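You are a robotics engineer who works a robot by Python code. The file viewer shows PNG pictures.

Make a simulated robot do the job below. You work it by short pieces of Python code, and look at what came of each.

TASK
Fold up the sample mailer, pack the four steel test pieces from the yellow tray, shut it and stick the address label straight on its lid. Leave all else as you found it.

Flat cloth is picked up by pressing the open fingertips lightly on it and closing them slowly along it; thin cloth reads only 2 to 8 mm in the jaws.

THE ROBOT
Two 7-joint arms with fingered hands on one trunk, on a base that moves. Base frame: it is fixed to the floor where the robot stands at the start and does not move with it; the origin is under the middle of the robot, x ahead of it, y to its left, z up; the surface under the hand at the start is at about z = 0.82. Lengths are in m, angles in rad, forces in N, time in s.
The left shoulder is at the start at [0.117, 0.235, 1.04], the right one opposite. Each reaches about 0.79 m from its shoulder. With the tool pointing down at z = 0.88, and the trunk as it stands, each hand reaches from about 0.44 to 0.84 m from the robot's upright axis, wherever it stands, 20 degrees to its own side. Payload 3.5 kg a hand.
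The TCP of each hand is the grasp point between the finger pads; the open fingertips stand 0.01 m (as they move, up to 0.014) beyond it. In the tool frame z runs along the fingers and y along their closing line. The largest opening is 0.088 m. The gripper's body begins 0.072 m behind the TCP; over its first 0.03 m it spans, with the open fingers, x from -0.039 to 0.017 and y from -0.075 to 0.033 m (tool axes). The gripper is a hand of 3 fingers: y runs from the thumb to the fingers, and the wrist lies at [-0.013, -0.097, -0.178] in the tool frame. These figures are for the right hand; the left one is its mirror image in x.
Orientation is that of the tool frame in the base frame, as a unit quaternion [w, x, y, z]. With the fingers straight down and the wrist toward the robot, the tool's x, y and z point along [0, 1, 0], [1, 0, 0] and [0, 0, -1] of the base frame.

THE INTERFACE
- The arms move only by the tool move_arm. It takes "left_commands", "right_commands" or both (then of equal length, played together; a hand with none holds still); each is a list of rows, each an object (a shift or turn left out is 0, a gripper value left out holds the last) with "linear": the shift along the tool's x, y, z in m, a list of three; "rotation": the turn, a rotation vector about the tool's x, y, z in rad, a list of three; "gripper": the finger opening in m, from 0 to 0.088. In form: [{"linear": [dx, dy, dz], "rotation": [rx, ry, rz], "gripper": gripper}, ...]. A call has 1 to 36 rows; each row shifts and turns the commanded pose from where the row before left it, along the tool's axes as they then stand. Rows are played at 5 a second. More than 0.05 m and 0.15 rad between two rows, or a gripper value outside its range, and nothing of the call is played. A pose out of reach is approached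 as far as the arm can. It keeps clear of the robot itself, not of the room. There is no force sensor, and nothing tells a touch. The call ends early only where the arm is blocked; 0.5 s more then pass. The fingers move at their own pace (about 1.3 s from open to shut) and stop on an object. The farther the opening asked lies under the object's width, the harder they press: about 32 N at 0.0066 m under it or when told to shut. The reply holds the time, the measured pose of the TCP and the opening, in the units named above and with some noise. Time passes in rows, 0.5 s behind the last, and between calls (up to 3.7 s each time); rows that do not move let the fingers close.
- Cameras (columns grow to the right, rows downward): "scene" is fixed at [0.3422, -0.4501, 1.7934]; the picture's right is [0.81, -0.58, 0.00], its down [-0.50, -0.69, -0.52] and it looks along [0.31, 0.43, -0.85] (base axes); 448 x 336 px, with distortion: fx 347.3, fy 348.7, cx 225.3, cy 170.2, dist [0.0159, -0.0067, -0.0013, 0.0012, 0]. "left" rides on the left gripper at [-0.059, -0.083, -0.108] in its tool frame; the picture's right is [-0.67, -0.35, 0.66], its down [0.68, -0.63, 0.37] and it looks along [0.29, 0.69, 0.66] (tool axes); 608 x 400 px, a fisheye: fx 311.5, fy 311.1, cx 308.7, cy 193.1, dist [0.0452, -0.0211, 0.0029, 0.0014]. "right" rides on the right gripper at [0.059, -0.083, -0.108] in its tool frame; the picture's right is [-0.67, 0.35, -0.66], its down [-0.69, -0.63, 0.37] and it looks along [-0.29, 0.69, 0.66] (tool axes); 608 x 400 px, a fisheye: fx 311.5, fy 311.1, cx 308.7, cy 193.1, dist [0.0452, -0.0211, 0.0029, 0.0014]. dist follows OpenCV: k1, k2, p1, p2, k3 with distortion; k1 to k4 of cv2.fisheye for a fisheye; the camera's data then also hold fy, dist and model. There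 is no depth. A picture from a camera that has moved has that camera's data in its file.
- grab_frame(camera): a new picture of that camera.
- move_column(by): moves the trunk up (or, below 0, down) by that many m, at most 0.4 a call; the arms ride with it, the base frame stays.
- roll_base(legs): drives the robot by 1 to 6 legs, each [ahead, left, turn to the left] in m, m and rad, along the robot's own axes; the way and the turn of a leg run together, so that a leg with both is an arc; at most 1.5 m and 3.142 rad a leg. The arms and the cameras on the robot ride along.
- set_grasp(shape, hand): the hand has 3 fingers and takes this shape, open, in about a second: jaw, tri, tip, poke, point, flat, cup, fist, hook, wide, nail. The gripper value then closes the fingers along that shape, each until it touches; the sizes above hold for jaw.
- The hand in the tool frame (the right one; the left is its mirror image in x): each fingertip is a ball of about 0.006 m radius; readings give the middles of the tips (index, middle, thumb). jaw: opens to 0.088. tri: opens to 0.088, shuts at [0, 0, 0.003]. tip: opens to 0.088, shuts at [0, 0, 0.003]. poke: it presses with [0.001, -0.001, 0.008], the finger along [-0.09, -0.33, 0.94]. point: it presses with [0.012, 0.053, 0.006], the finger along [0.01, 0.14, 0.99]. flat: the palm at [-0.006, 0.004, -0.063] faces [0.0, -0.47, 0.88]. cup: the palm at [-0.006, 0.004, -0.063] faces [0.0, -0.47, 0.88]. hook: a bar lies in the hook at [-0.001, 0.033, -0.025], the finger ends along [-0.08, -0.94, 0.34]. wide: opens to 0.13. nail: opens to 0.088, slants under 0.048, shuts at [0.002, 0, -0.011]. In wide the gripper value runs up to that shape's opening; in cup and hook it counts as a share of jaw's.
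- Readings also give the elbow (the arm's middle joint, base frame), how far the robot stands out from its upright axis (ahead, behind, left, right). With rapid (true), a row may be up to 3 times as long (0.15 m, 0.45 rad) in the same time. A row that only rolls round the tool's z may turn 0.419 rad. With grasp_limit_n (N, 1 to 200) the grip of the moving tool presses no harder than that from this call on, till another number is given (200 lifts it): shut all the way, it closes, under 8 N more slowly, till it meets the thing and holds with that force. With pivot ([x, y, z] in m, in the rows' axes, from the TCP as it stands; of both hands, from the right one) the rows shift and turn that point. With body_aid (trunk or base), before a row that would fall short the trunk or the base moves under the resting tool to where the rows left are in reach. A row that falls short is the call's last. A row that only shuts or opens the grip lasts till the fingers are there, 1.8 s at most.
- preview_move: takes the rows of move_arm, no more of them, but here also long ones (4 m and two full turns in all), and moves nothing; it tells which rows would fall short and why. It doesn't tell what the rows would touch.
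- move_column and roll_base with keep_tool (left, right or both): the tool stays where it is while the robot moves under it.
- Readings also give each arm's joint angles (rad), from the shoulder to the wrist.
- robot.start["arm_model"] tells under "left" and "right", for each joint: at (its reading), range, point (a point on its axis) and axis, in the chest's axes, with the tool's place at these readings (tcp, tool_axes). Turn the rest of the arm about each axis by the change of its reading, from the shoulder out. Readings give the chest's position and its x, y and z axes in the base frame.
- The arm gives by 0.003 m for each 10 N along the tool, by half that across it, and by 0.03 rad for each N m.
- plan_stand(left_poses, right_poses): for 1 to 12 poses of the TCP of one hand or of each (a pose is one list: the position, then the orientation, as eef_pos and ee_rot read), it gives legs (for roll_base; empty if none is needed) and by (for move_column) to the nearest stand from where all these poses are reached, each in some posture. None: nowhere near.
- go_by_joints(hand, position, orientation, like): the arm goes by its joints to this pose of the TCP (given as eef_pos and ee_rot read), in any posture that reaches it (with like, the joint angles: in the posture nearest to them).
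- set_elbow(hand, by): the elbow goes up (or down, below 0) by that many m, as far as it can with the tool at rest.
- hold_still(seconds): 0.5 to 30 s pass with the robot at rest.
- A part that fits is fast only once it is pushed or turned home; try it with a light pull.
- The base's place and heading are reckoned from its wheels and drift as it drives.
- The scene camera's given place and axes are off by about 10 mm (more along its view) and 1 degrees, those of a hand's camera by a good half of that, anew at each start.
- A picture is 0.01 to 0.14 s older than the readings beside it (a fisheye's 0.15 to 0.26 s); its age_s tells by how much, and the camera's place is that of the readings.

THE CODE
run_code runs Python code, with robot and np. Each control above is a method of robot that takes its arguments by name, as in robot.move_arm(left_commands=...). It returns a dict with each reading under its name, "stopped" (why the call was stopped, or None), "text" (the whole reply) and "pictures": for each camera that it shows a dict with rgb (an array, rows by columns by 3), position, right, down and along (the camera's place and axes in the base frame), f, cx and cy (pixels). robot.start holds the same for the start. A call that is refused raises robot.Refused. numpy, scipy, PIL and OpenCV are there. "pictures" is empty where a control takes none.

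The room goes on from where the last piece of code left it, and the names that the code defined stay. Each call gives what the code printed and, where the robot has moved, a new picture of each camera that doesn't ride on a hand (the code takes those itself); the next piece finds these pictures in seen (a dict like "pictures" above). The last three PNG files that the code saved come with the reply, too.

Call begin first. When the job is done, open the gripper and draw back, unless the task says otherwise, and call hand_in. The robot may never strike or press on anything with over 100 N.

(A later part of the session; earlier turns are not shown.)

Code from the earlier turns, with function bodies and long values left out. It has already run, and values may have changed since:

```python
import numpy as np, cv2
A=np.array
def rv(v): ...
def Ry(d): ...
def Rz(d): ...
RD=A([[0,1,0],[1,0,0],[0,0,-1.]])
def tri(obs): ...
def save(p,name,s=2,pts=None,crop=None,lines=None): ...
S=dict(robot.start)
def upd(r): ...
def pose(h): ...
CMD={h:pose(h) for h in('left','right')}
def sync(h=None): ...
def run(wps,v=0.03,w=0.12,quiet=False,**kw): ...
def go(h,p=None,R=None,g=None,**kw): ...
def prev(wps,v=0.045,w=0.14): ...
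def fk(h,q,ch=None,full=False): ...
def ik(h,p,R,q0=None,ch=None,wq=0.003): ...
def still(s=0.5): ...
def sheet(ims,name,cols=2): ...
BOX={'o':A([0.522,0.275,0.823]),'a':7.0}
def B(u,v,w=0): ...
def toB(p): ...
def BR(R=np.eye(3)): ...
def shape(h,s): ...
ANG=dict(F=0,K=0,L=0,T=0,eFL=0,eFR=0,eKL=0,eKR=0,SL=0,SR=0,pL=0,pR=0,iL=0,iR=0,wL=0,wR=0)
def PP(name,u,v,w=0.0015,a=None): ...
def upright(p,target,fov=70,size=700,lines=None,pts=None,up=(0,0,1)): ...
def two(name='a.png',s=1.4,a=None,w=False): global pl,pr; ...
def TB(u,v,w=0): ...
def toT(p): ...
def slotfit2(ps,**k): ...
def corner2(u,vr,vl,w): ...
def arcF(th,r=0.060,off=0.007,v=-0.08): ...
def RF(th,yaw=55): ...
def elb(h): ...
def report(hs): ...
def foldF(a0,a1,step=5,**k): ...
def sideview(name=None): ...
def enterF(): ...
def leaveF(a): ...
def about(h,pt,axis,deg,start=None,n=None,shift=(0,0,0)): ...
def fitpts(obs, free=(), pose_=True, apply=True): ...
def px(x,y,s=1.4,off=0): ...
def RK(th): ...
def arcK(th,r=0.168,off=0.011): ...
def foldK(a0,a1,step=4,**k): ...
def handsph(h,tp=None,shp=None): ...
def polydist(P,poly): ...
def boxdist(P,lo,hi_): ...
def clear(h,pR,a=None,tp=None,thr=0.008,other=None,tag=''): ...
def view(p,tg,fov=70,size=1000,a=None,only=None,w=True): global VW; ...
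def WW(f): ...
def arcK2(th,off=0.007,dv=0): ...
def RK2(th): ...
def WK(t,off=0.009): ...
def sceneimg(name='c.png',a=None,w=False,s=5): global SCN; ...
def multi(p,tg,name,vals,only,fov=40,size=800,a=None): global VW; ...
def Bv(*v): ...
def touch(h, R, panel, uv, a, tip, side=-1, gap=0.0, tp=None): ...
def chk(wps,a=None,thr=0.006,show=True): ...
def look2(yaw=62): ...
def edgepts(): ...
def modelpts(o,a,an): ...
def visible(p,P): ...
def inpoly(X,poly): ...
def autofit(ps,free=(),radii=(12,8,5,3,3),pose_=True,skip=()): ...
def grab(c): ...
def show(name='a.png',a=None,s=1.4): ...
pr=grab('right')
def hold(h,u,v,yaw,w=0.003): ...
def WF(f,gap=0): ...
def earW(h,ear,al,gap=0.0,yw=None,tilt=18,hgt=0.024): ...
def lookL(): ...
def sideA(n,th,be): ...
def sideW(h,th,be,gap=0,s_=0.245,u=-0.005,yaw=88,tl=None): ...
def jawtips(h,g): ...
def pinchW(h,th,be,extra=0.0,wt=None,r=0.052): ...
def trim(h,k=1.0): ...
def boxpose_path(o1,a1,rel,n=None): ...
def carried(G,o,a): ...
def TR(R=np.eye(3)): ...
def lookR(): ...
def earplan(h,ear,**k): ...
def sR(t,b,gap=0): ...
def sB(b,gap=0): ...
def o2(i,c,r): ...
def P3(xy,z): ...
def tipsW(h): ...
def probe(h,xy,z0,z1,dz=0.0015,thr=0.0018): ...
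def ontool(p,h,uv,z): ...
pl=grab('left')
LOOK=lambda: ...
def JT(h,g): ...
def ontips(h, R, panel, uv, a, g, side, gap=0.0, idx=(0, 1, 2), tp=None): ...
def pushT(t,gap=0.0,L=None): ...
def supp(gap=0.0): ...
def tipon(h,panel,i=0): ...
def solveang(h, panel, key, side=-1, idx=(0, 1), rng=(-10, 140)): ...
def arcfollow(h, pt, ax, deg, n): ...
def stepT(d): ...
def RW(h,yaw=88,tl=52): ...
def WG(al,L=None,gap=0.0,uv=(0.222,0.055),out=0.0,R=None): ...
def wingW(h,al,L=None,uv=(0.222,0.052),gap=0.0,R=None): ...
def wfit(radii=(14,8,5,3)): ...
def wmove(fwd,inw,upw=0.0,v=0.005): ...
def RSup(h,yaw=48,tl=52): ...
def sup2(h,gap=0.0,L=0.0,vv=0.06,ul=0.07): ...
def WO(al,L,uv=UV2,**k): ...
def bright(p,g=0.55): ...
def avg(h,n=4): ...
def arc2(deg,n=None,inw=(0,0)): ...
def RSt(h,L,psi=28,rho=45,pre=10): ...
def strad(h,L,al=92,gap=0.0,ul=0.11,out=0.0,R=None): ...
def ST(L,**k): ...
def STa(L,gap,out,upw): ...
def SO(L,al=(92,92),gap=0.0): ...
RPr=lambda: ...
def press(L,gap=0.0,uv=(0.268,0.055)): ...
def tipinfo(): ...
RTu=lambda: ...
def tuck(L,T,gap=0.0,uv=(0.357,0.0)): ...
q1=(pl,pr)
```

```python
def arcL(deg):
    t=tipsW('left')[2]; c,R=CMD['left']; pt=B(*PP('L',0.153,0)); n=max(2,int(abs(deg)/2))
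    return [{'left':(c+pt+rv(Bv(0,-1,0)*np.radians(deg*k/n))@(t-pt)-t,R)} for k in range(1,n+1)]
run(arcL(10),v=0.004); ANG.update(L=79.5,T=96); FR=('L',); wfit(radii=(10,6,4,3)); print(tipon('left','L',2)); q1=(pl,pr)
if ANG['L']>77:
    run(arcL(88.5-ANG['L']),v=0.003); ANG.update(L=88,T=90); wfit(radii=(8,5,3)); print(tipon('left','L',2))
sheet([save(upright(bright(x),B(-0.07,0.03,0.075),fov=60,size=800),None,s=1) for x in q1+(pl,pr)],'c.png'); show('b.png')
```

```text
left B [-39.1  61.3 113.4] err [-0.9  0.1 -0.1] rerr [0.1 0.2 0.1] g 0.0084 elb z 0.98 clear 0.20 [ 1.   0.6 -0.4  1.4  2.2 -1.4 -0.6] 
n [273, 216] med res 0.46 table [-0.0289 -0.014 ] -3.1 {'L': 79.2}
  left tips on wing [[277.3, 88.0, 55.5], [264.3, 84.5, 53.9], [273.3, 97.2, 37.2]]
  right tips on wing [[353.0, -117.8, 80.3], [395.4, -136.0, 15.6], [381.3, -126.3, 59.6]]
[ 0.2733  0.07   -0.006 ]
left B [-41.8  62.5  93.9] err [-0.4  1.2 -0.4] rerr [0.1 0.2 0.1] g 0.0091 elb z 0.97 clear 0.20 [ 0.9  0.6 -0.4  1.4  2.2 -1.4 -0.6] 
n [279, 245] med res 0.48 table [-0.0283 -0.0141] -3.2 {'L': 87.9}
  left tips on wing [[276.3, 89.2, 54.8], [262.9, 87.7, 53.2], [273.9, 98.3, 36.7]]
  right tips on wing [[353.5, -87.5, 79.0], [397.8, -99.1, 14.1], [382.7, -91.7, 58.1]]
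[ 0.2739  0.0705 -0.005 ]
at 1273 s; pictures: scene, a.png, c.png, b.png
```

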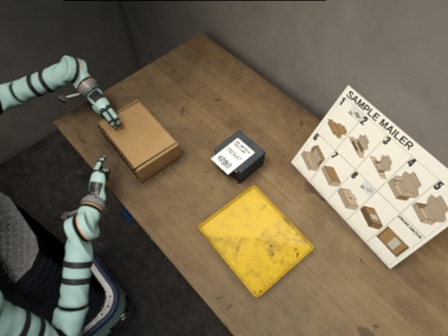

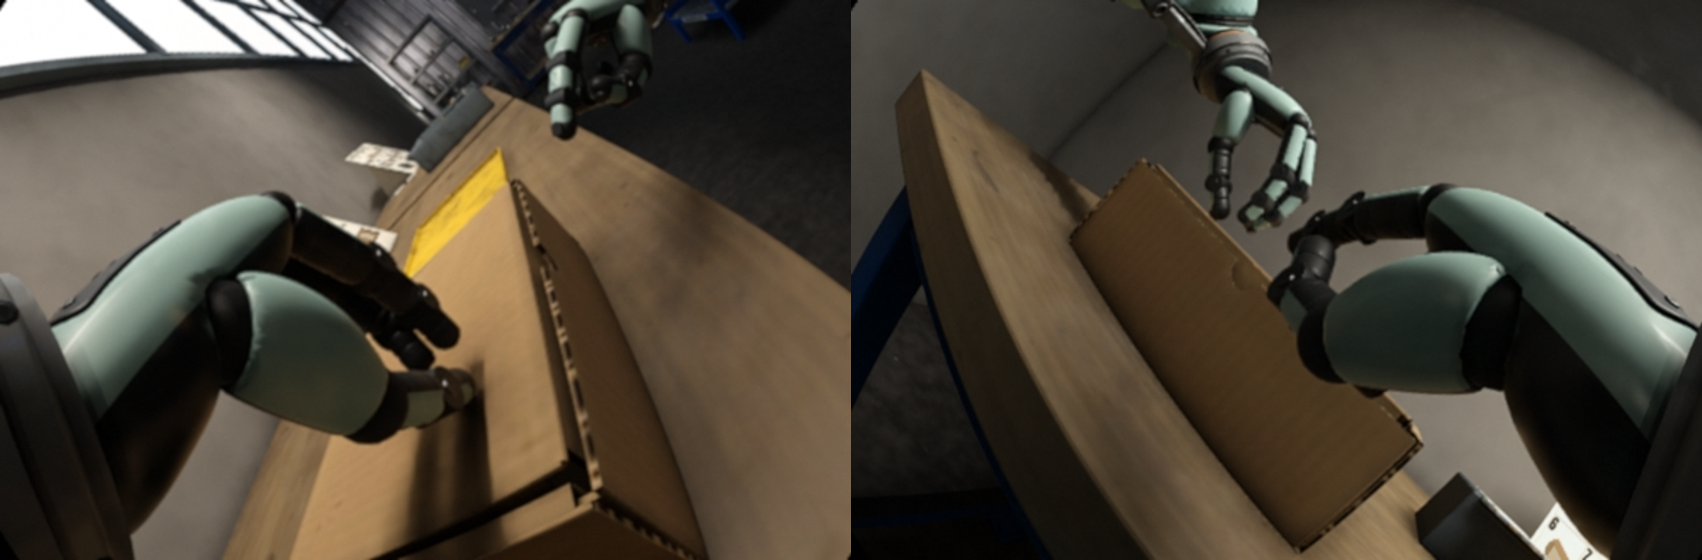

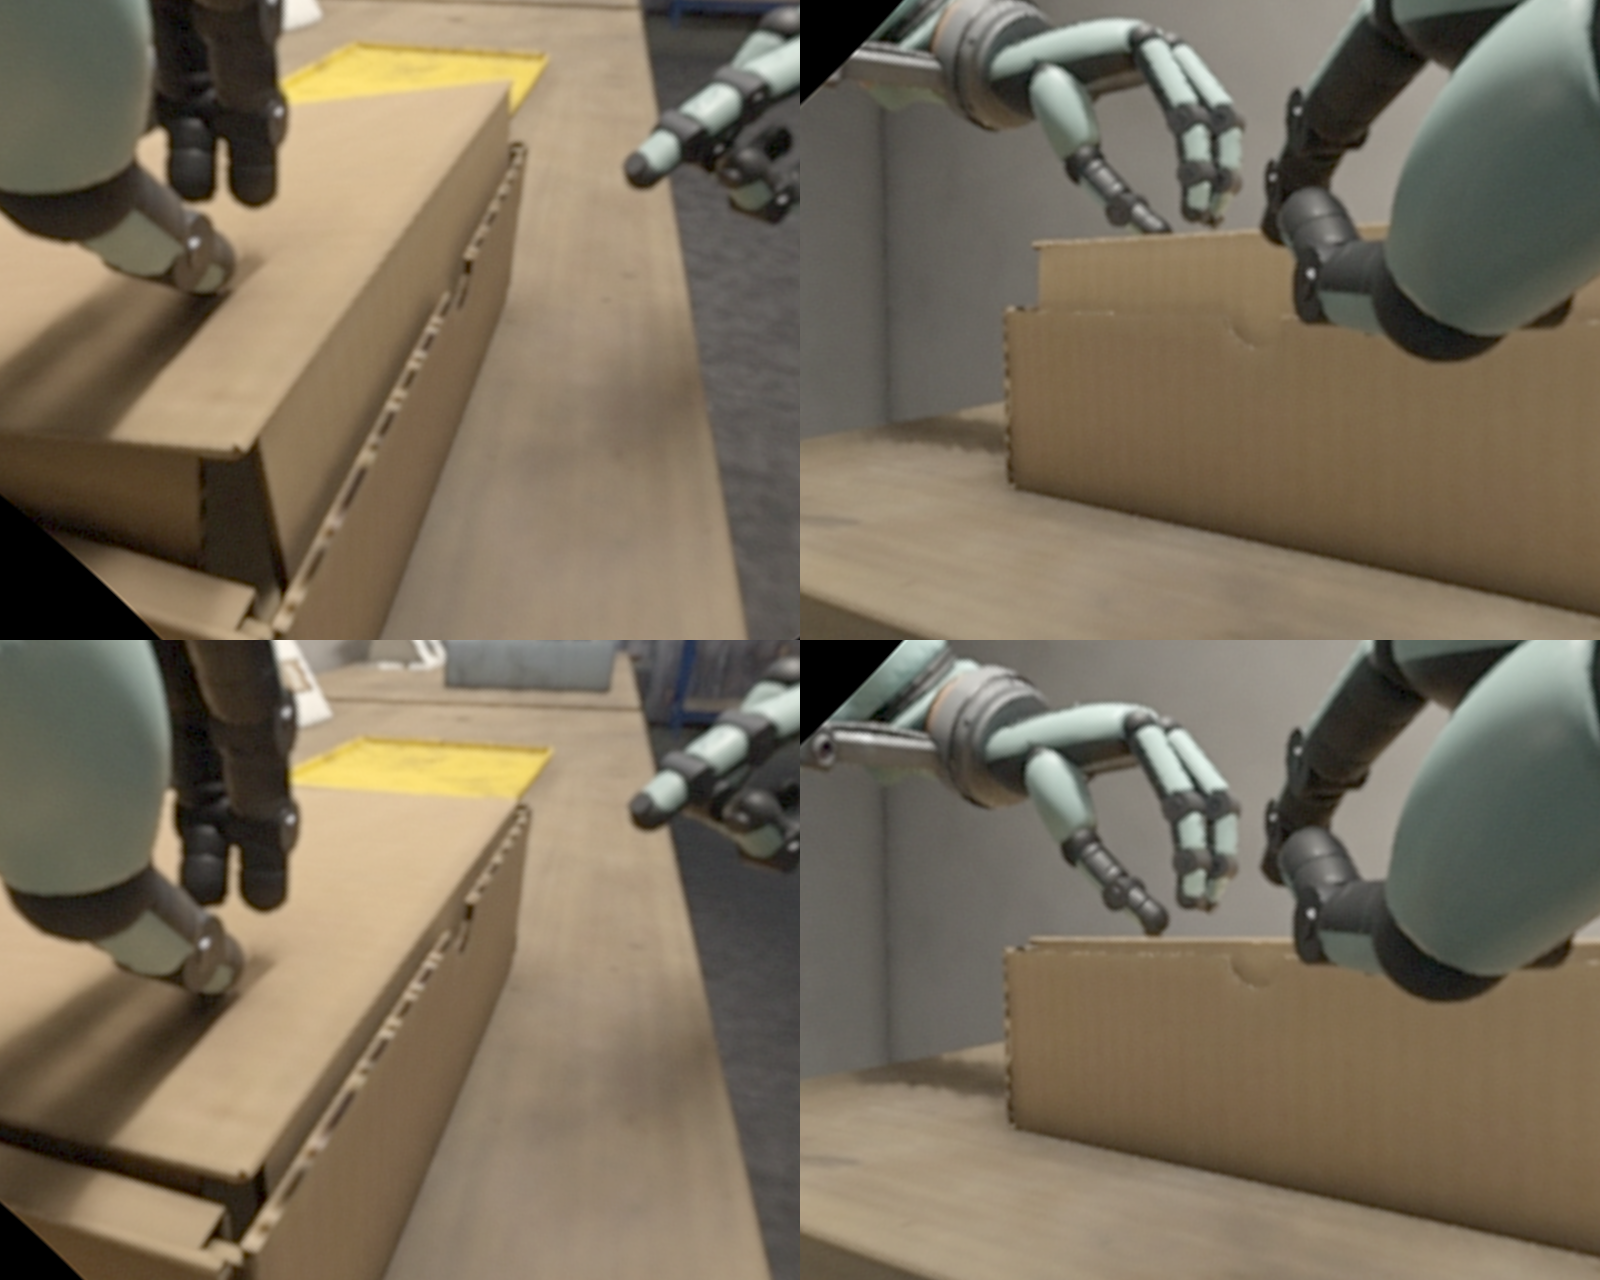

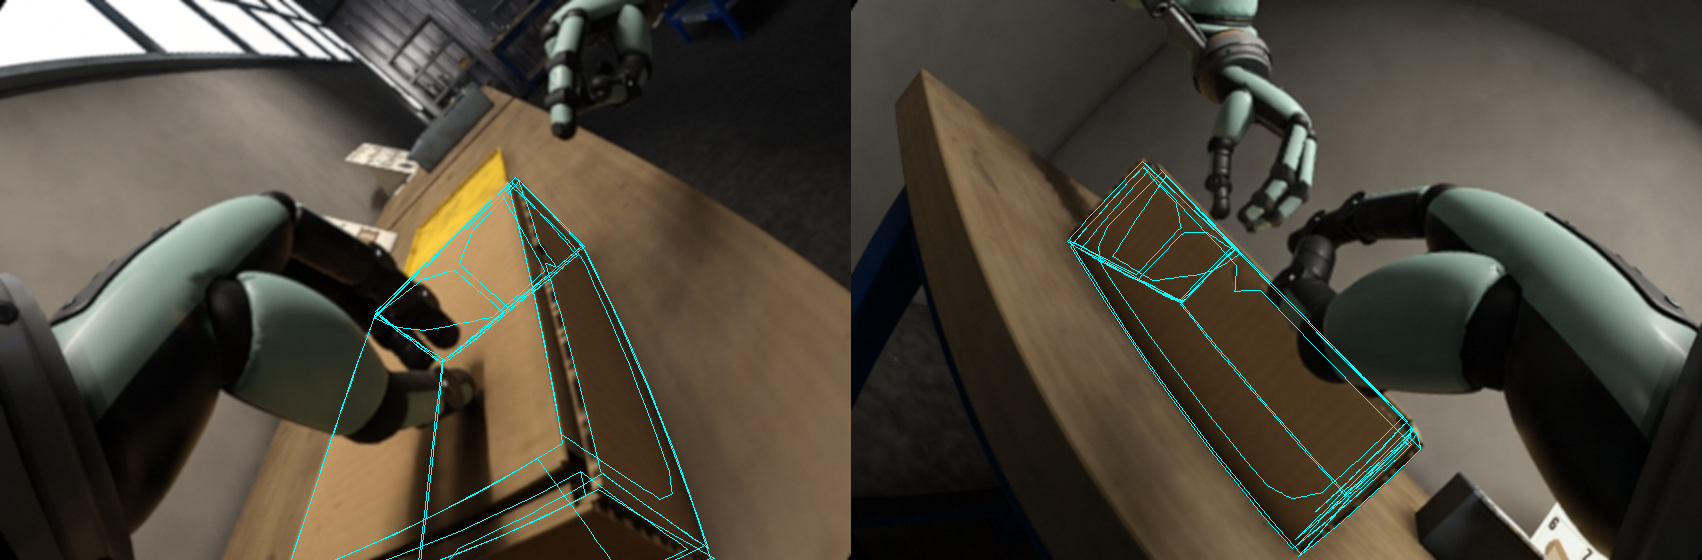

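```python
c=CMD['left'][0].copy()
for k in range(1,6):
    go('left',c-A([0,0,0.002*k]),None,v=0.002,quiet=True); e=(pose('left')[0]-CMD['left'][0])[2]; print(k,'err z %.1f'%(e*1000),toB(tipsW('left')[2]))
    if e>0.003: break
still(0.5); two('a.png'); q1=(pl,pr)
go('left',CMD['left'][0]+A([0,0,0.012]),None,v=0.003,quiet=True); go('left',CMD['left'][0]+A([0,0,0.025]),None,v=0.008)
still(2.0); ANG.update(L=89); wfit(radii=(8,5,3))
sheet([save(upright(bright(x),B(-0.07,0.03,0.075),fov=60,size=800),None,s=1) for x in q1+(pl,pr)],'c.png')
```

```text
1 err z -0.8 [-0.0443  0.0714  0.0832]
2 err z -1.1 [-0.042   0.0698  0.0809]
3 err z -0.5 [-0.0441  0.0696  0.0802]
4 err z 0.8 [-0.0435  0.0704  0.0795]
5 err z 2.2 [-0.0417  0.0696  0.0808]
left B [-42.4  62.2 121.1] err [-0.4  0.8 -0.2] rerr [-0.1  0.2  0.1] g 0.0088 elb z 0.98 clear 0.21 [ 1.   0.6 -0.4  1.4  2.2 -1.4 -0.6] 
n [278, 334] med res 0.52 table [-0.0292 -0.0142] -3.1 {'L': 90.9}
  left tips on wing [[273.1, 56.6, 54.9], [259.7, 55.8, 53.3], [270.6, 65.4, 35.9]]
  right tips on wing [[351.6, -77.2, 79.8], [396.4, -86.7, 14.8], [380.9, -79.9, 58.9]]
at 1282 s; pictures: scene, a.png, c.png
```

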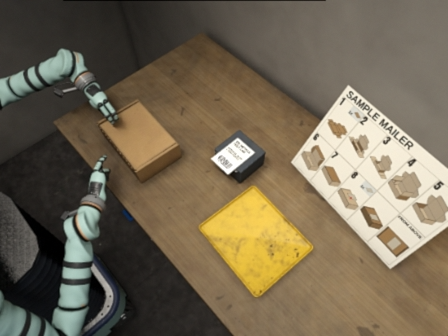

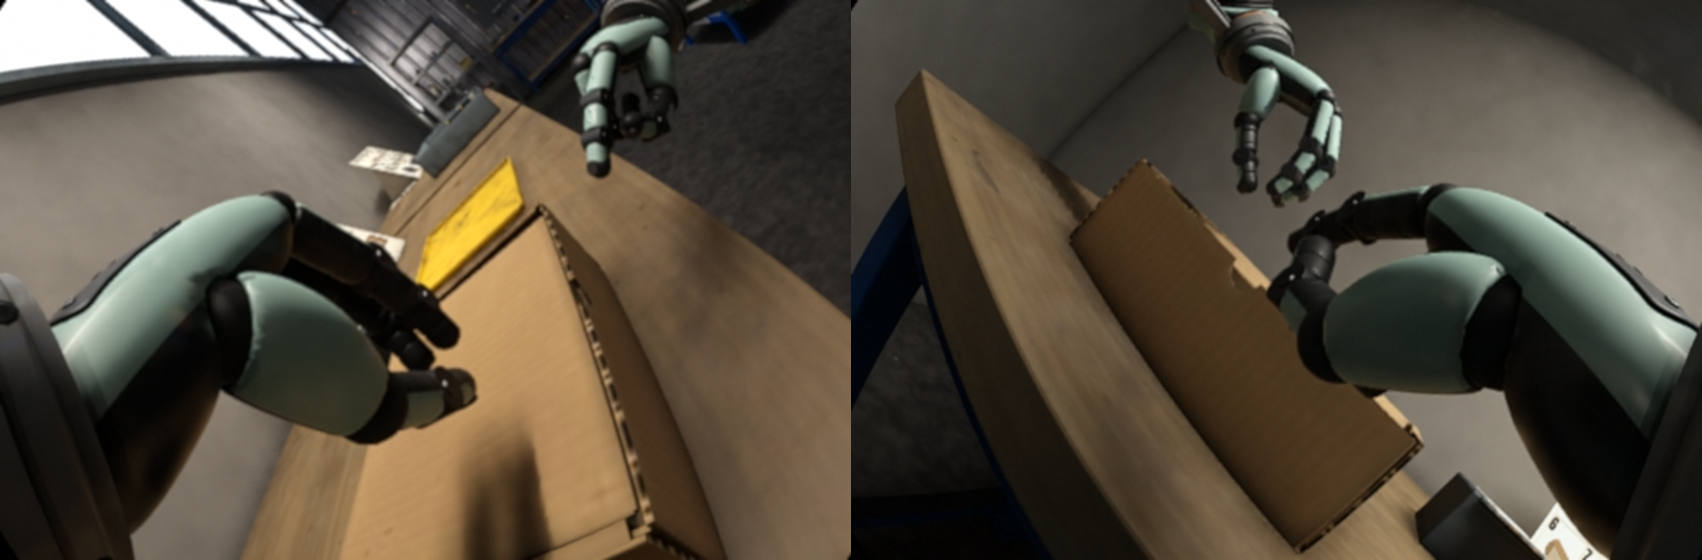

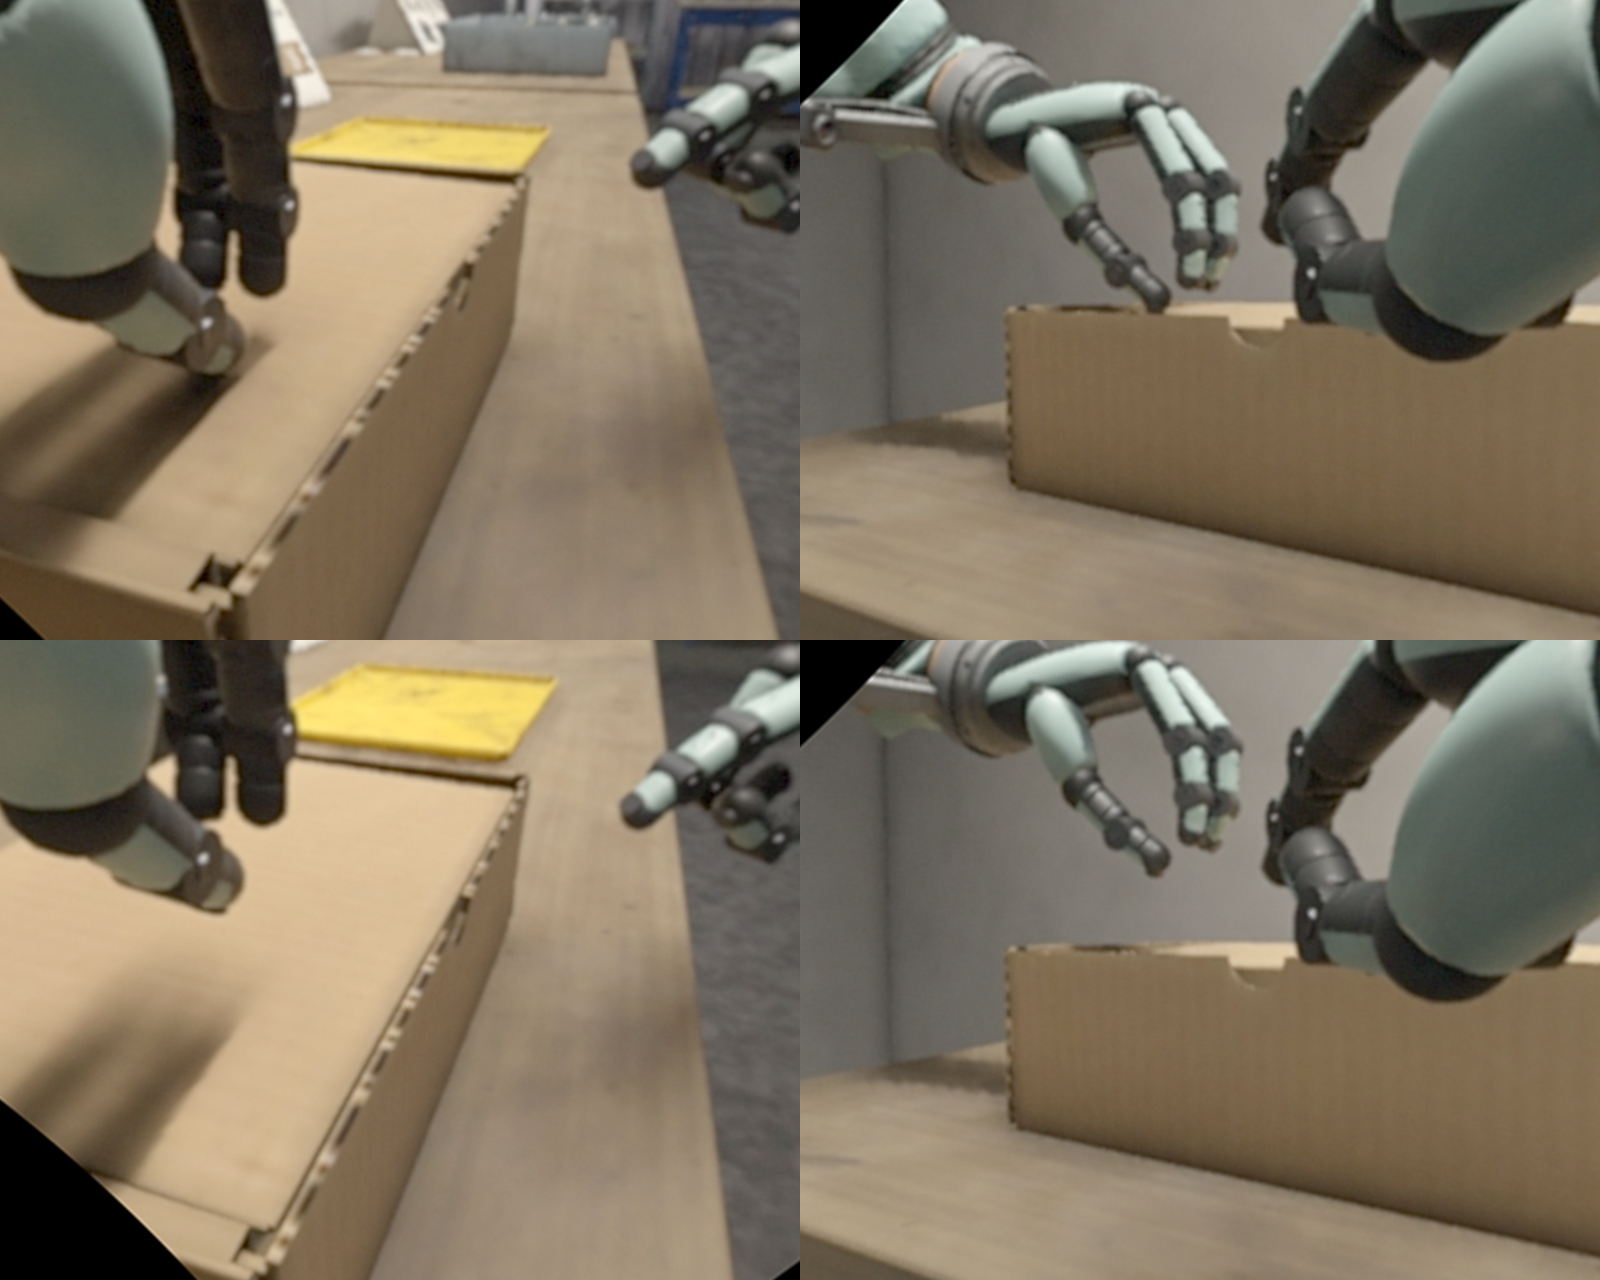

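```python
run([{'right':(CMD['right'][0]+Bv(-0.0,-0.1,0.08),BR(Rz(42)@Ry(-30))),'left':(B(-0.06,0.13,0.2),BR(Rz(-65)@Ry(-10)))}],v=0.025)
shape('right','jaw')
go('right',TB(-0.12,-0.2,0.2),TR(Rz(30)@Ry(-10)))
r=upd(robot.roll_base(legs=[[0.0,-0.09,0.0]])); sync(); print(r['stopped'],toT([*S['robot x, y, heading'][:2],0.8225]),S['robot x, y, heading'])
PS=[]
for (u,v,w,R) in [(0.06,-0.37,0.17,Rz(25)@Ry(10)),(0.04,-0.33,0.10,Rz(10)@Ry(-25)),(0.06,-0.42,0.09,Rz(50)@Ry(-25))]:
    wp=[{'right':(TB(u,v,w),TR(R))}]; chk(wp,thr=0.015)
    if 'every row' in prev(wp)['text']:
        run(wp); still(0.5); PS.append(grab('right'))
sheet([save(p,None,s=1.3) for p in PS],'a.png')
sheet([save(upright(p,TB(0.13,-0.277,0.065),fov=45,size=800),None,s=1) for p in PS],'b.png')
```

```text
left B [-58.5 129.9 198.6] err [ 1.5 -0.1 -1.4] rerr [ 0.1 -0.  -0.2] g 0.0088 elb z 1.07 clear 0.30 [ 1.1  1.  -0.5  1.7  2.1 -1.4  0.1] 
right B [-142.9 -161.6  141. ] err [ 0.4 -0.9 -0.7] rerr [-0.2 -0.1  0.1] g 0.0002 elb z 0.95 clear 0.31 [ 0.3  0.9 -0.2  2.4  1.1 -1.1  0.6] 
right jaw [[0.0058, 0.0483, 0.0032], [-0.0089, 0.0448, 0.0044], [0.0021, -0.045, 0.0029]] 0.0791
right B [ -80.4 -190.2  198.8] err [ 0.1  0.4 -1.2] rerr [0.1 0.3 0.2] g 0.0809 elb z 1.06 clear 0.30 [ 0.9  1.1 -0.4  2.2  1.6 -1.5  1. ] 
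None [-0.6193 -0.1043  0.    ] [-0.0793, 0.0939, 0.121]
chk {}
5 rows: every row is in reach
right fingertips at the last pose, as now bent (base frame): [[0.668, -0.052, 0.984], [0.675, -0.064, 0.983], [0.587, -0.109, 1.002]]
right B [ 110.2 -347.5  171.3] err [1.7 2.9 1.3] rerr [0.1 0.1 0.1] g 0.0809 elb z 1.11 clear 0.30 [ 1.4  0.8 -0.6  0.9  1.7 -1.7  0.4] 
chk {}
5 rows: every row is in reach
right fingertips at the last pose, as now bent (base frame): [[0.647, -0.027, 0.943], [0.651, -0.04, 0.943], [0.561, -0.059, 0.902]]
right B [  86.9 -309.   101.1] err [0.5 2.6 1.1] rerr [ 0.2 -0.2 -0.1] g 0.0809 elb z 0.98 clear 0.22 [ 0.8  0.8 -0.5  1.7  0.8 -1.1  0.9] 
chk {}
5 rows: every row is in reach
right fingertips at the last pose, as now bent (base frame): [[0.656, -0.091, 0.933], [0.668, -0.098, 0.932], [0.611, -0.17, 0.892]]
right B [ 113.1 -397.4   90. ] err [1.8 2.9 0. ] rerr [0.5 0.2 0.3] g 0.0809 elb z 1.03 clear 0.25 [ 1.   0.9 -0.4  0.8  2.3 -1.2 -0.8]
at 1298 s; pictures: scene, a.png, b.png
```

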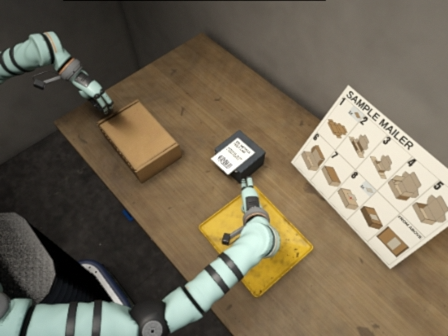

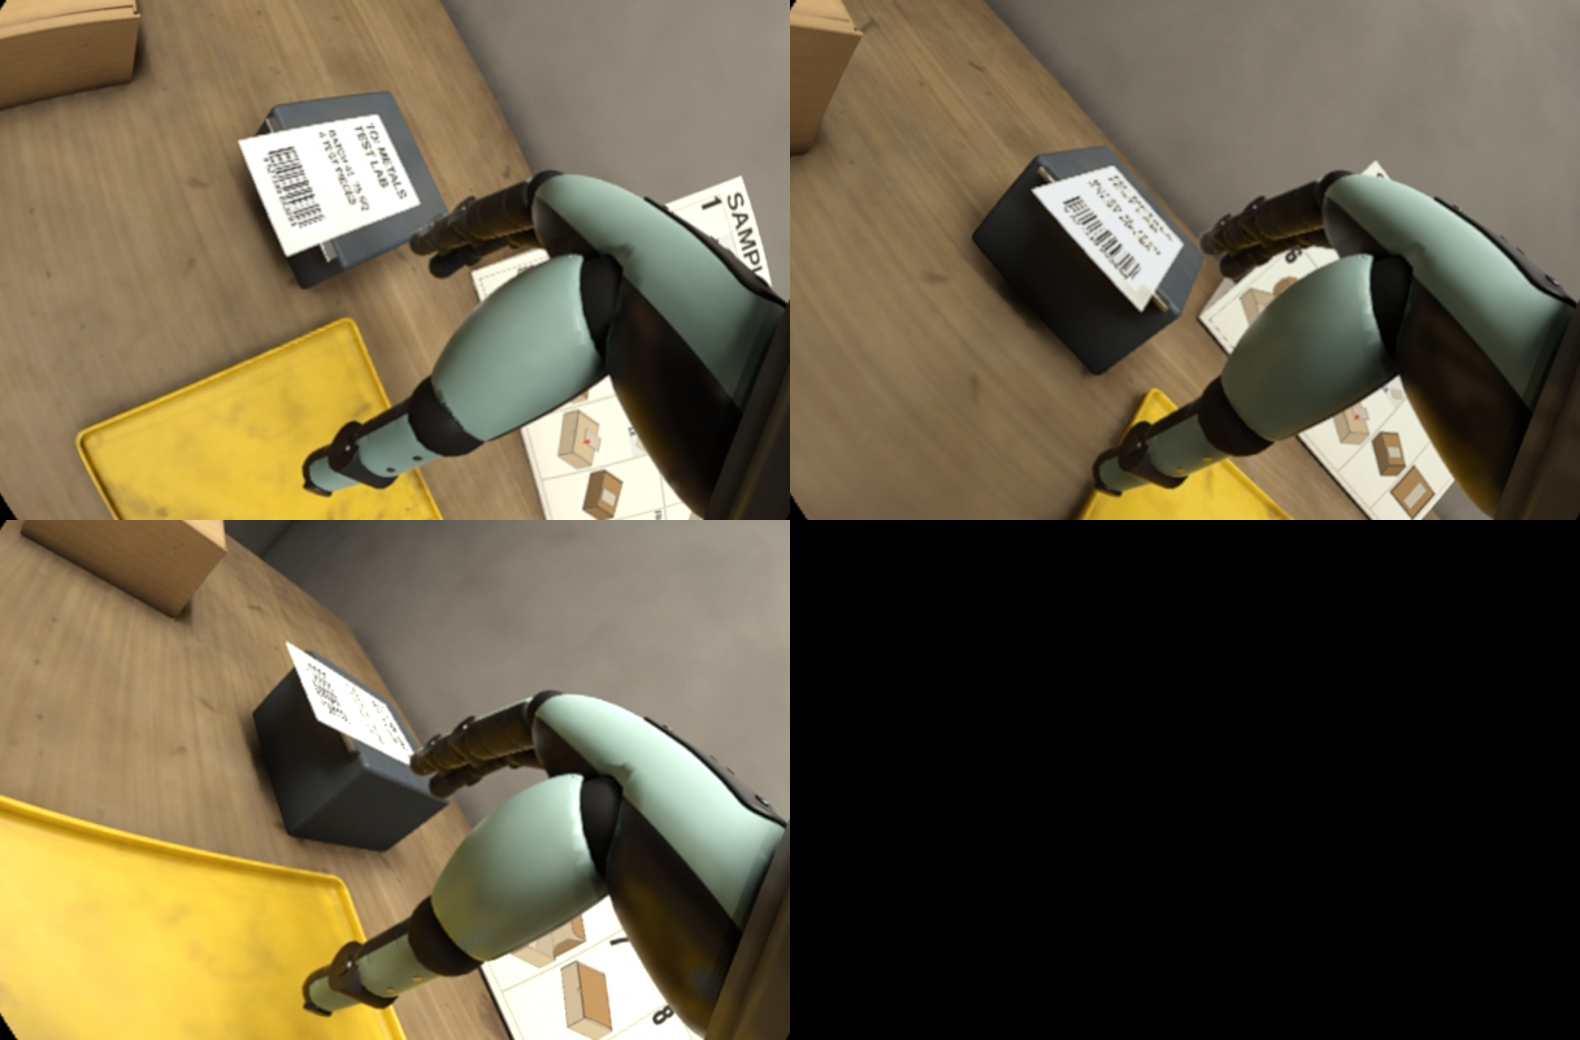

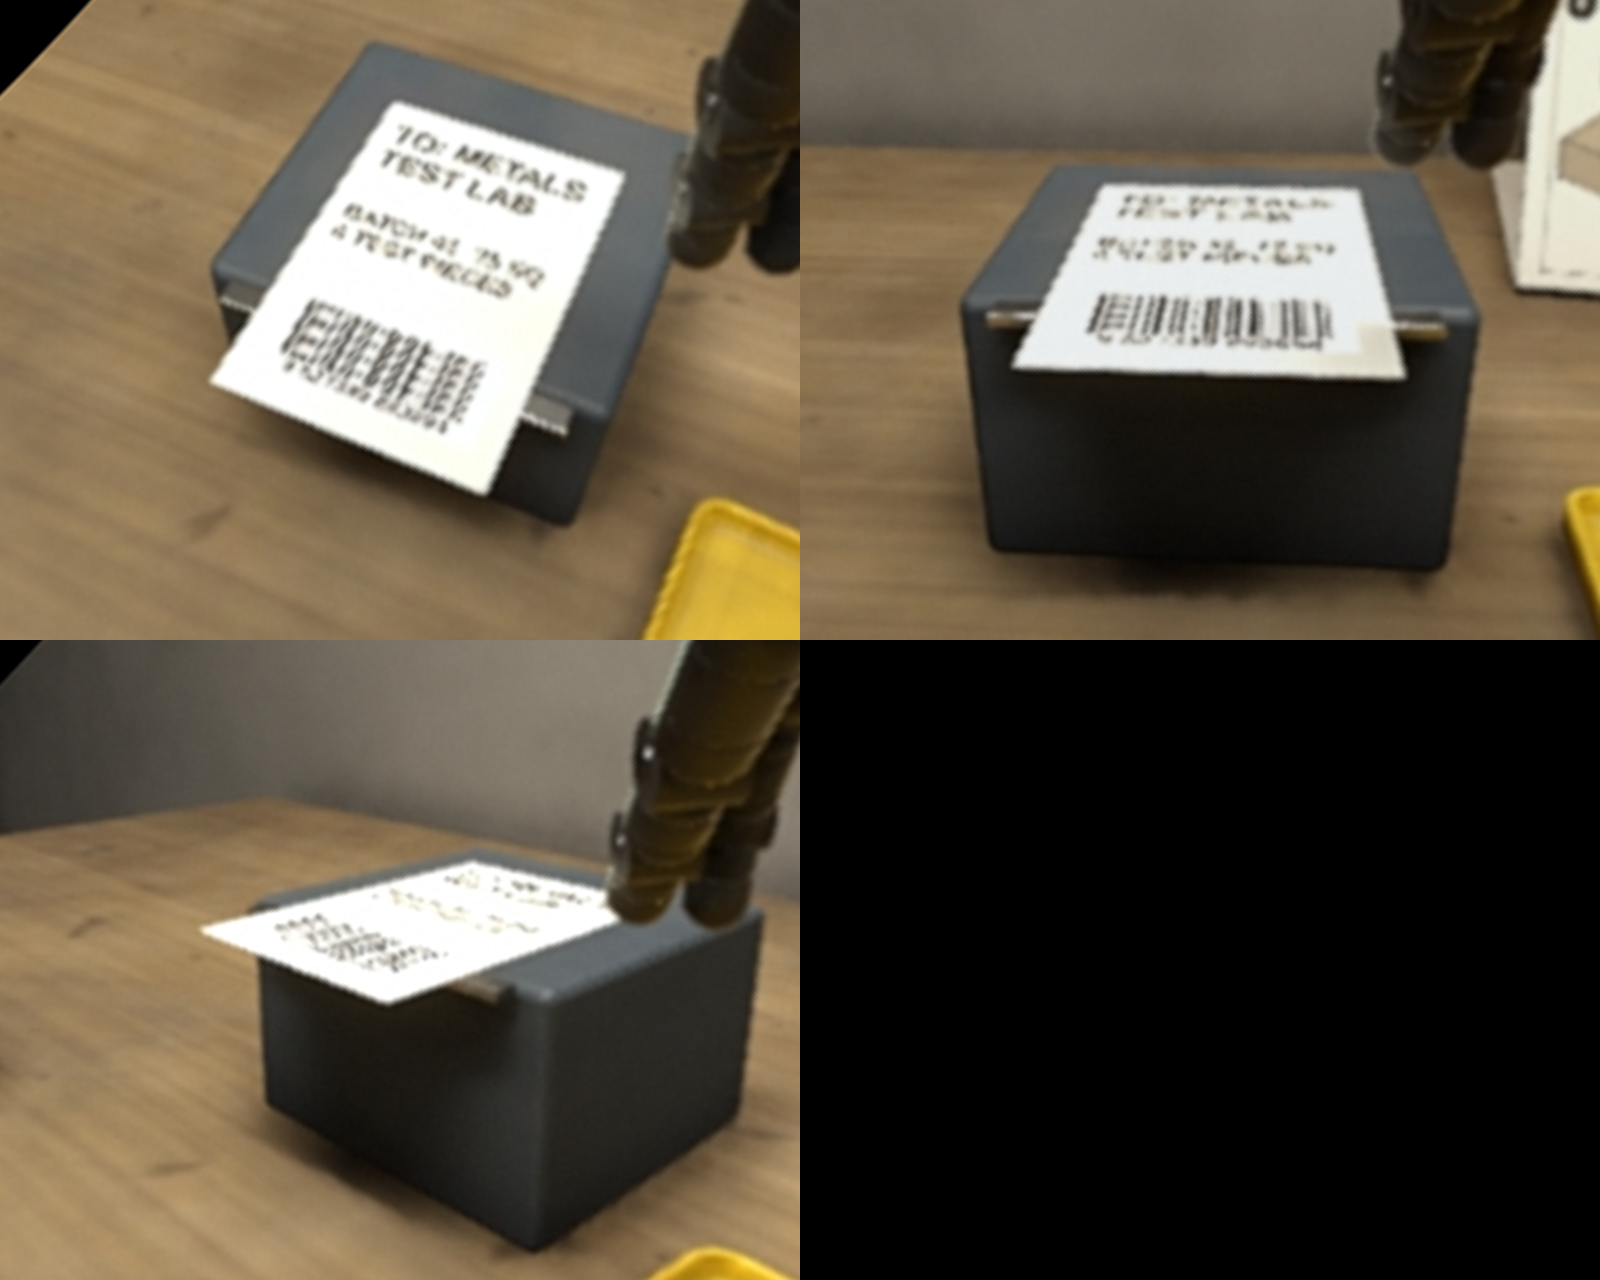

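```python
Q=[upright(p,TB(0.13,-0.277,0.065),fov=45,size=800) for p in PS]
LB={'NL':[(0,211,381),(1,213,367),(2,203,291)],'NR':[(0,488,494),(1,606,378),(2,390,363)],'FL':[(0,394,100),(1,303,184),(2,473,221)],'FR':[(0,625,175),(1,560,188)],
'barR':[(0,567,432),(1,646,330),(2,499,355)],'barL':[(0,221,300),(1,187,318)],'topNR':[(0,600,412),(1,672,312),(2,545,355)]}
LP={}
for k,o in LB.items():
    X,e=tri([(Q[i],(x,y)) for i,x,y in o]); LP[k]=X; print(k,X,toT(X),e)
print('w',np.linalg.norm(LP['NL']-LP['NR']),'l',np.linalg.norm(LP['NL']-LP['FL']),np.linalg.norm(LP['NR']-LP['FR']))
d=LP['FL']+LP['FR']-LP['NL']-LP['NR']; print('dir',np.degrees(np.arctan2(d[1],d[0])),'box',BOX['a'])
```

```text
NL [0.6372 0.0446 0.8978] [ 0.0854 -0.243   0.0753] [2.1, 2.8, 1.6]
NR [ 0.6472 -0.0322  0.8983] [ 0.0857 -0.3204  0.0758] [1.1, 2.3, 1.4]
FL [0.7496 0.0591 0.8996] [ 0.1987 -0.2428  0.0771] [1.5, 1.7, 1.3]
FR [ 0.7583 -0.0175  0.9002] [ 0.1977 -0.3199  0.0777] [0.7, 0.7]
barR [ 0.673  -0.0407  0.897 ] [ 0.1102 -0.3321  0.0745] [1.1, 2.0, 1.3]
barL [0.6604 0.0598 0.8956] [ 0.1104 -0.2308  0.0731] [2.2, 2.7]
topNR [ 0.6827 -0.046   0.8969] [ 0.1192 -0.3386  0.0744] [3.1, 3.4, 0.8]
w 0.07745738100548456 l 0.1133192992263302 0.11201329222182801
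dir 7.411791567350478 box 4.06747970115655
at 1298 s; pictures: none, as the robot has not moved
```

```python
TH=30
RL=Rz(7.3)@Ry(-(90-TH))@RD
GL=TB(0.099,-0.2815,0.0745)
fw=Rz(7.3)@A([1.,0,0])
clear('right',(GL,RL),None,JT('right',0.03),thr=0.03)
Wl=[{'right':(TB(0.0,-0.36,0.14),TR(Rz(20)@Ry(-40)),0.03)},{'right':(GL-0.07*fw+A([0,0,0.035]),RL)},{'right':(GL-0.04*fw,RL)}]
chk(Wl,thr=0.02)
r=prev(Wl+[{'right':(GL,RL)}]); q,e=ik('right',GL,RL); print(np.round(q,2),toT(fk('right',q,full=True)[2][3]))
```

```text
{'cam-table': 28, 'idxtip-DISP': 13, 'midtip-DISP': 13, 'thbtip-DISP': 16, 'idx-LABEL': 26, 'idxtip-LABEL': 7, 'mid-LABEL': 28, 'midtip-LABEL': 7, 'thb-LABEL': 1, 'thbtip-LABEL': 3}
chk {}
12 rows: every row is in reach
right fingertips at the last pose, as now bent (base frame): [[0.682, 0.019, 0.941], [0.685, 0.005, 0.941], [0.633, 0.007, 0.855]]
[ 0.68  0.25 -0.25  1.3   1.9   0.41 -1.79] [-0.3752 -0.3859  0.0614]
at 1300 s; pictures: scene
```

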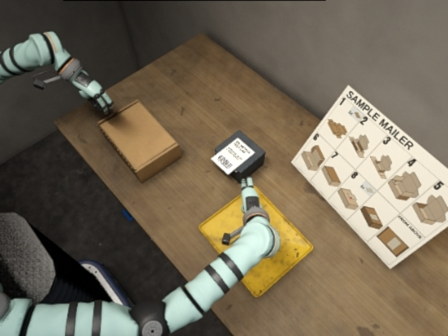

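```python
wl=[{'left':(TB(-0.04,-0.05,0.19),TR(Rz(-65)@Ry(-15)))}]
if 'every row' in prev(wl)['text']: run(wl)
for wp in Wl:
    run([wp],v=0.02,w=0.09); e=toT(S['right_elbow']); print('   elbow',e)
    if e[2]<0.13:
        r=upd(robot.set_elbow(hand='right',by=0.16-e[2])); print('   raised',r['stopped'],toT(S['right_elbow']),S['right_joint angles'])
still(0.5); two('a.png'); print(toT(tipsW('right')))
lab=[LP[k]-A([0,0,0.002]) for k in('NL','NR','FR','FL','NL')]
sheet([save(upright(pl,GL,fov=25,size=800),None,s=1,lines=[lab],pts=tipsW('right')),save(upright(pr,GL-0.01*fw,fov=50,size=800),None,s=1,lines=[lab],pts=tipsW('right'))],'b.png')
```

```text
2 rows: every row is in reach
left fingertips at the last pose, as now bent (base frame): [[0.49, 0.21, 1.011], [0.502, 0.217, 1.011], [0.483, 0.23, 1.007]]
left B [-11.1 -35.8 189.6] err [-2.2  0.6 -0.4] rerr [ 0.3 -0.   0. ] g 0.0088 elb z 1.05 clear 0.25 [ 1.2  0.8 -0.6  1.6  1.8 -1.3  0.1] 
right B [  49.8 -342.7  142.8] err [1.8 1.  2.8] rerr [-0.1  0.1 -0.1] g 0.0288 elb z 0.97 clear 0.27 [ 0.6  0.9 -0.3  1.8  0.8 -0.7  0.6] 
   elbow [-0.4205 -0.5594  0.1517]
right B [  74.4 -260.4  109.9] err [1.7 3.5 0.4] rerr [ 0.1 -0.   0. ] g 0.0288 elb z 0.85 clear 0.25 [ 0.5  0.  -0.   1.7 -0.4 -0.4  0.6] 
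   elbow [-0.4417 -0.3411  0.0249]
   raised None [-0.3516 -0.5139  0.1572] [0.86, 0.831, -0.97, 1.754, -0.421, -1.175, 2.07]
right B [ 103.7 -257.5   75.5] err [1.  4.7 1. ] rerr [-0.  -0.   0.2] g 0.0288 elb z 0.97 clear 0.21 [ 0.9  0.7 -1.   1.5 -0.5 -1.1  2.2] 
   elbow [-0.3414 -0.4916  0.1497]
[[ 0.0735 -0.2724  0.0922]
 [ 0.0742 -0.2861  0.0921]
 [ 0.0519 -0.2769  0.0549]]
at 1311 s; pictures: scene, a.png, b.png
```

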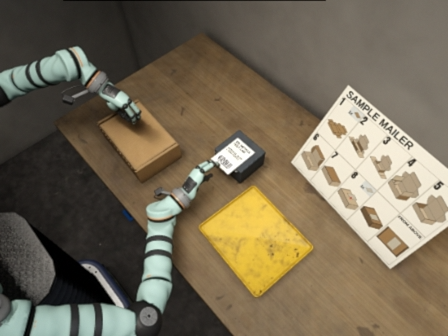

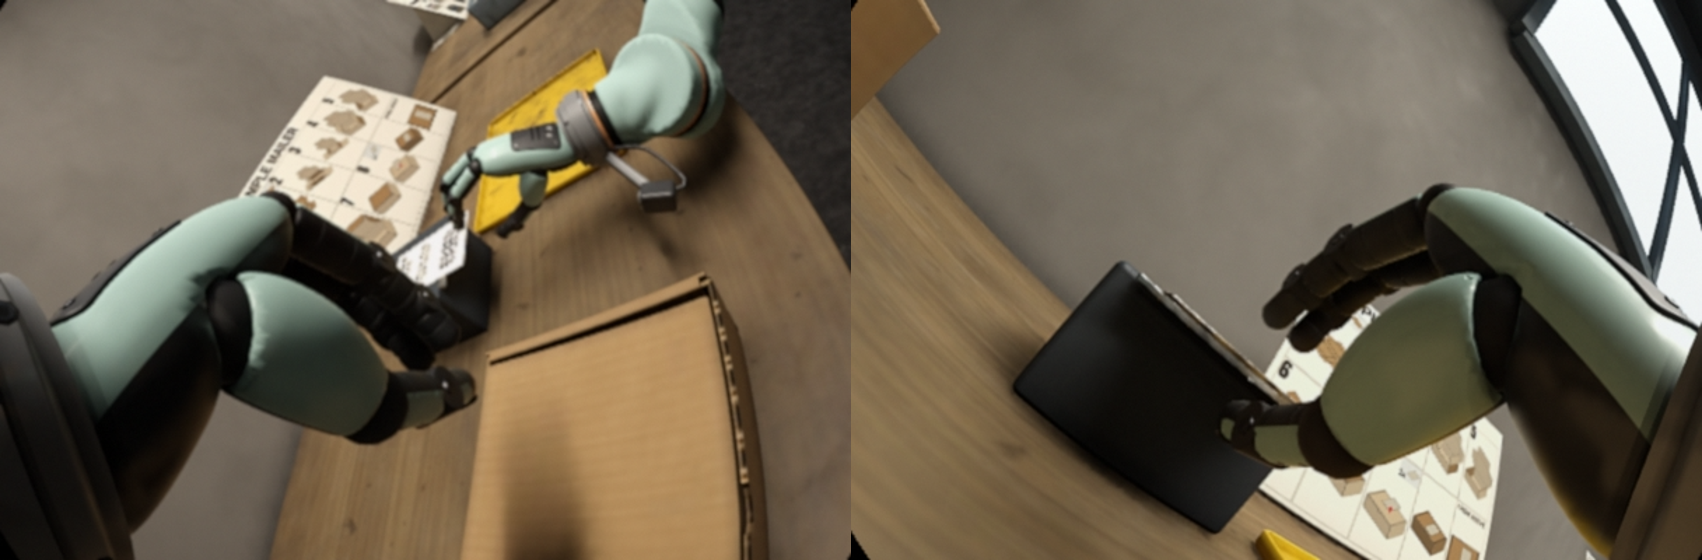

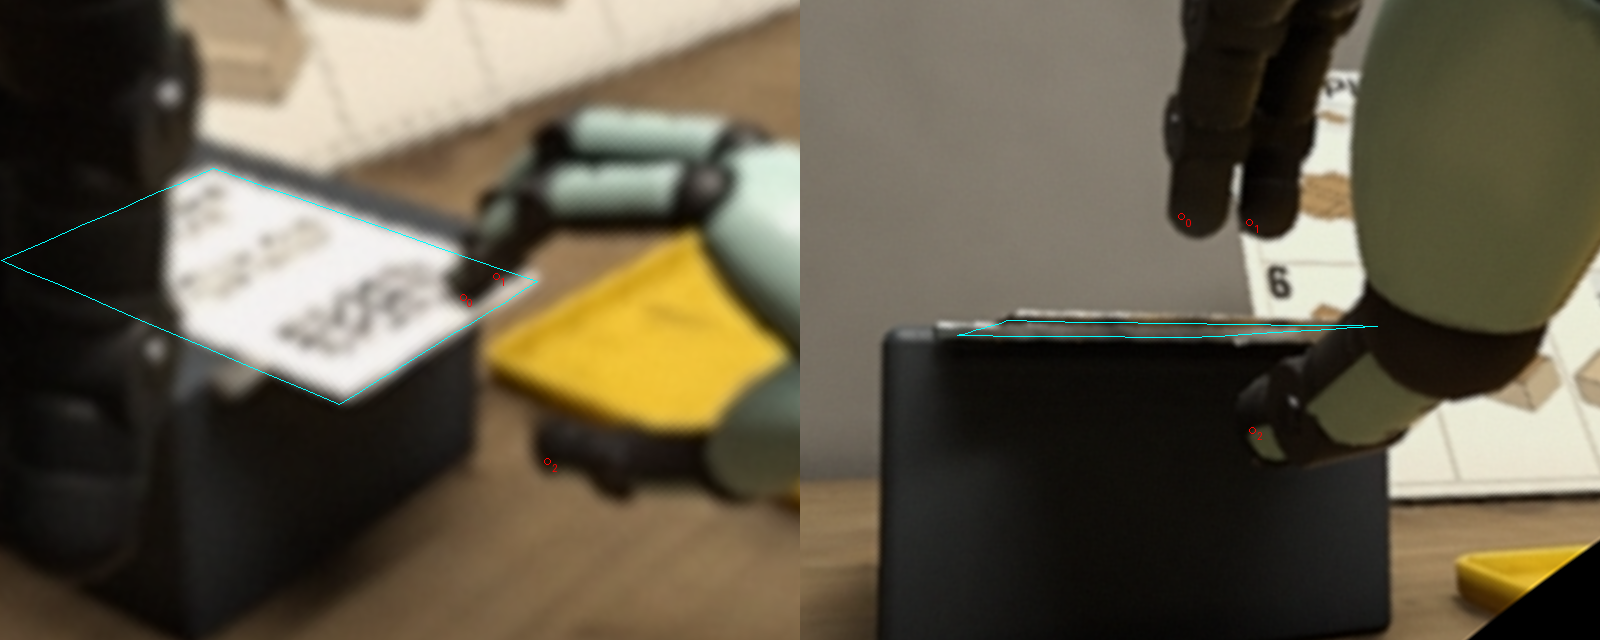

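```python
err=pose('right')[0]-CMD['right'][0]; print(err)
GLc=GL-err*0.8
run([{'right':(GLc-0.03*fw,RL)},{'right':(GLc,RL)}],v=0.006); still(0.5); print(toT(tipsW('right')), toT(pose('right')[0]))
two('a.png'); q1=(pl,pr)
go('right',g=0.0,grasp_limit_n=7); still(1.5); print(S['right_gripper_width'],toT(tipsW('right')))
two('a.png')
sheet([save(upright(x,GL+0.01*fw,fov=f,size=800),None,s=1) for x,f in zip(q1+(pl,pr),(25,55,25,55))],'b.png')
```

```text
[0.0007 0.0049 0.0011]
right B [ 142.  -261.8   74.7] err [0.3 1.9 1.1] rerr [0.  0.  0.1] g 0.0288 elb z 0.98 clear 0.20 [ 1.   0.7 -1.   1.3 -0.6 -1.   2.2] 
[[ 0.1116 -0.279   0.0914]
 [ 0.1122 -0.2927  0.0913]
 [ 0.09   -0.2835  0.0541]] [ 0.0983 -0.2835  0.0748]
right B [ 143.3 -261.8   75.9] err [1.5 2.  2.3] rerr [ 0.  -0.3  0.2] g 0.0 elb z 0.98 clear 0.20 [ 1.   0.7 -1.   1.3 -0.6 -1.   2.2] 
0.0023 [[ 0.1043 -0.2799  0.0782]
 [ 0.105  -0.293   0.0787]
 [ 0.0982 -0.2829  0.0693]]
at 1318 s; pictures: scene, a.png, b.png
```

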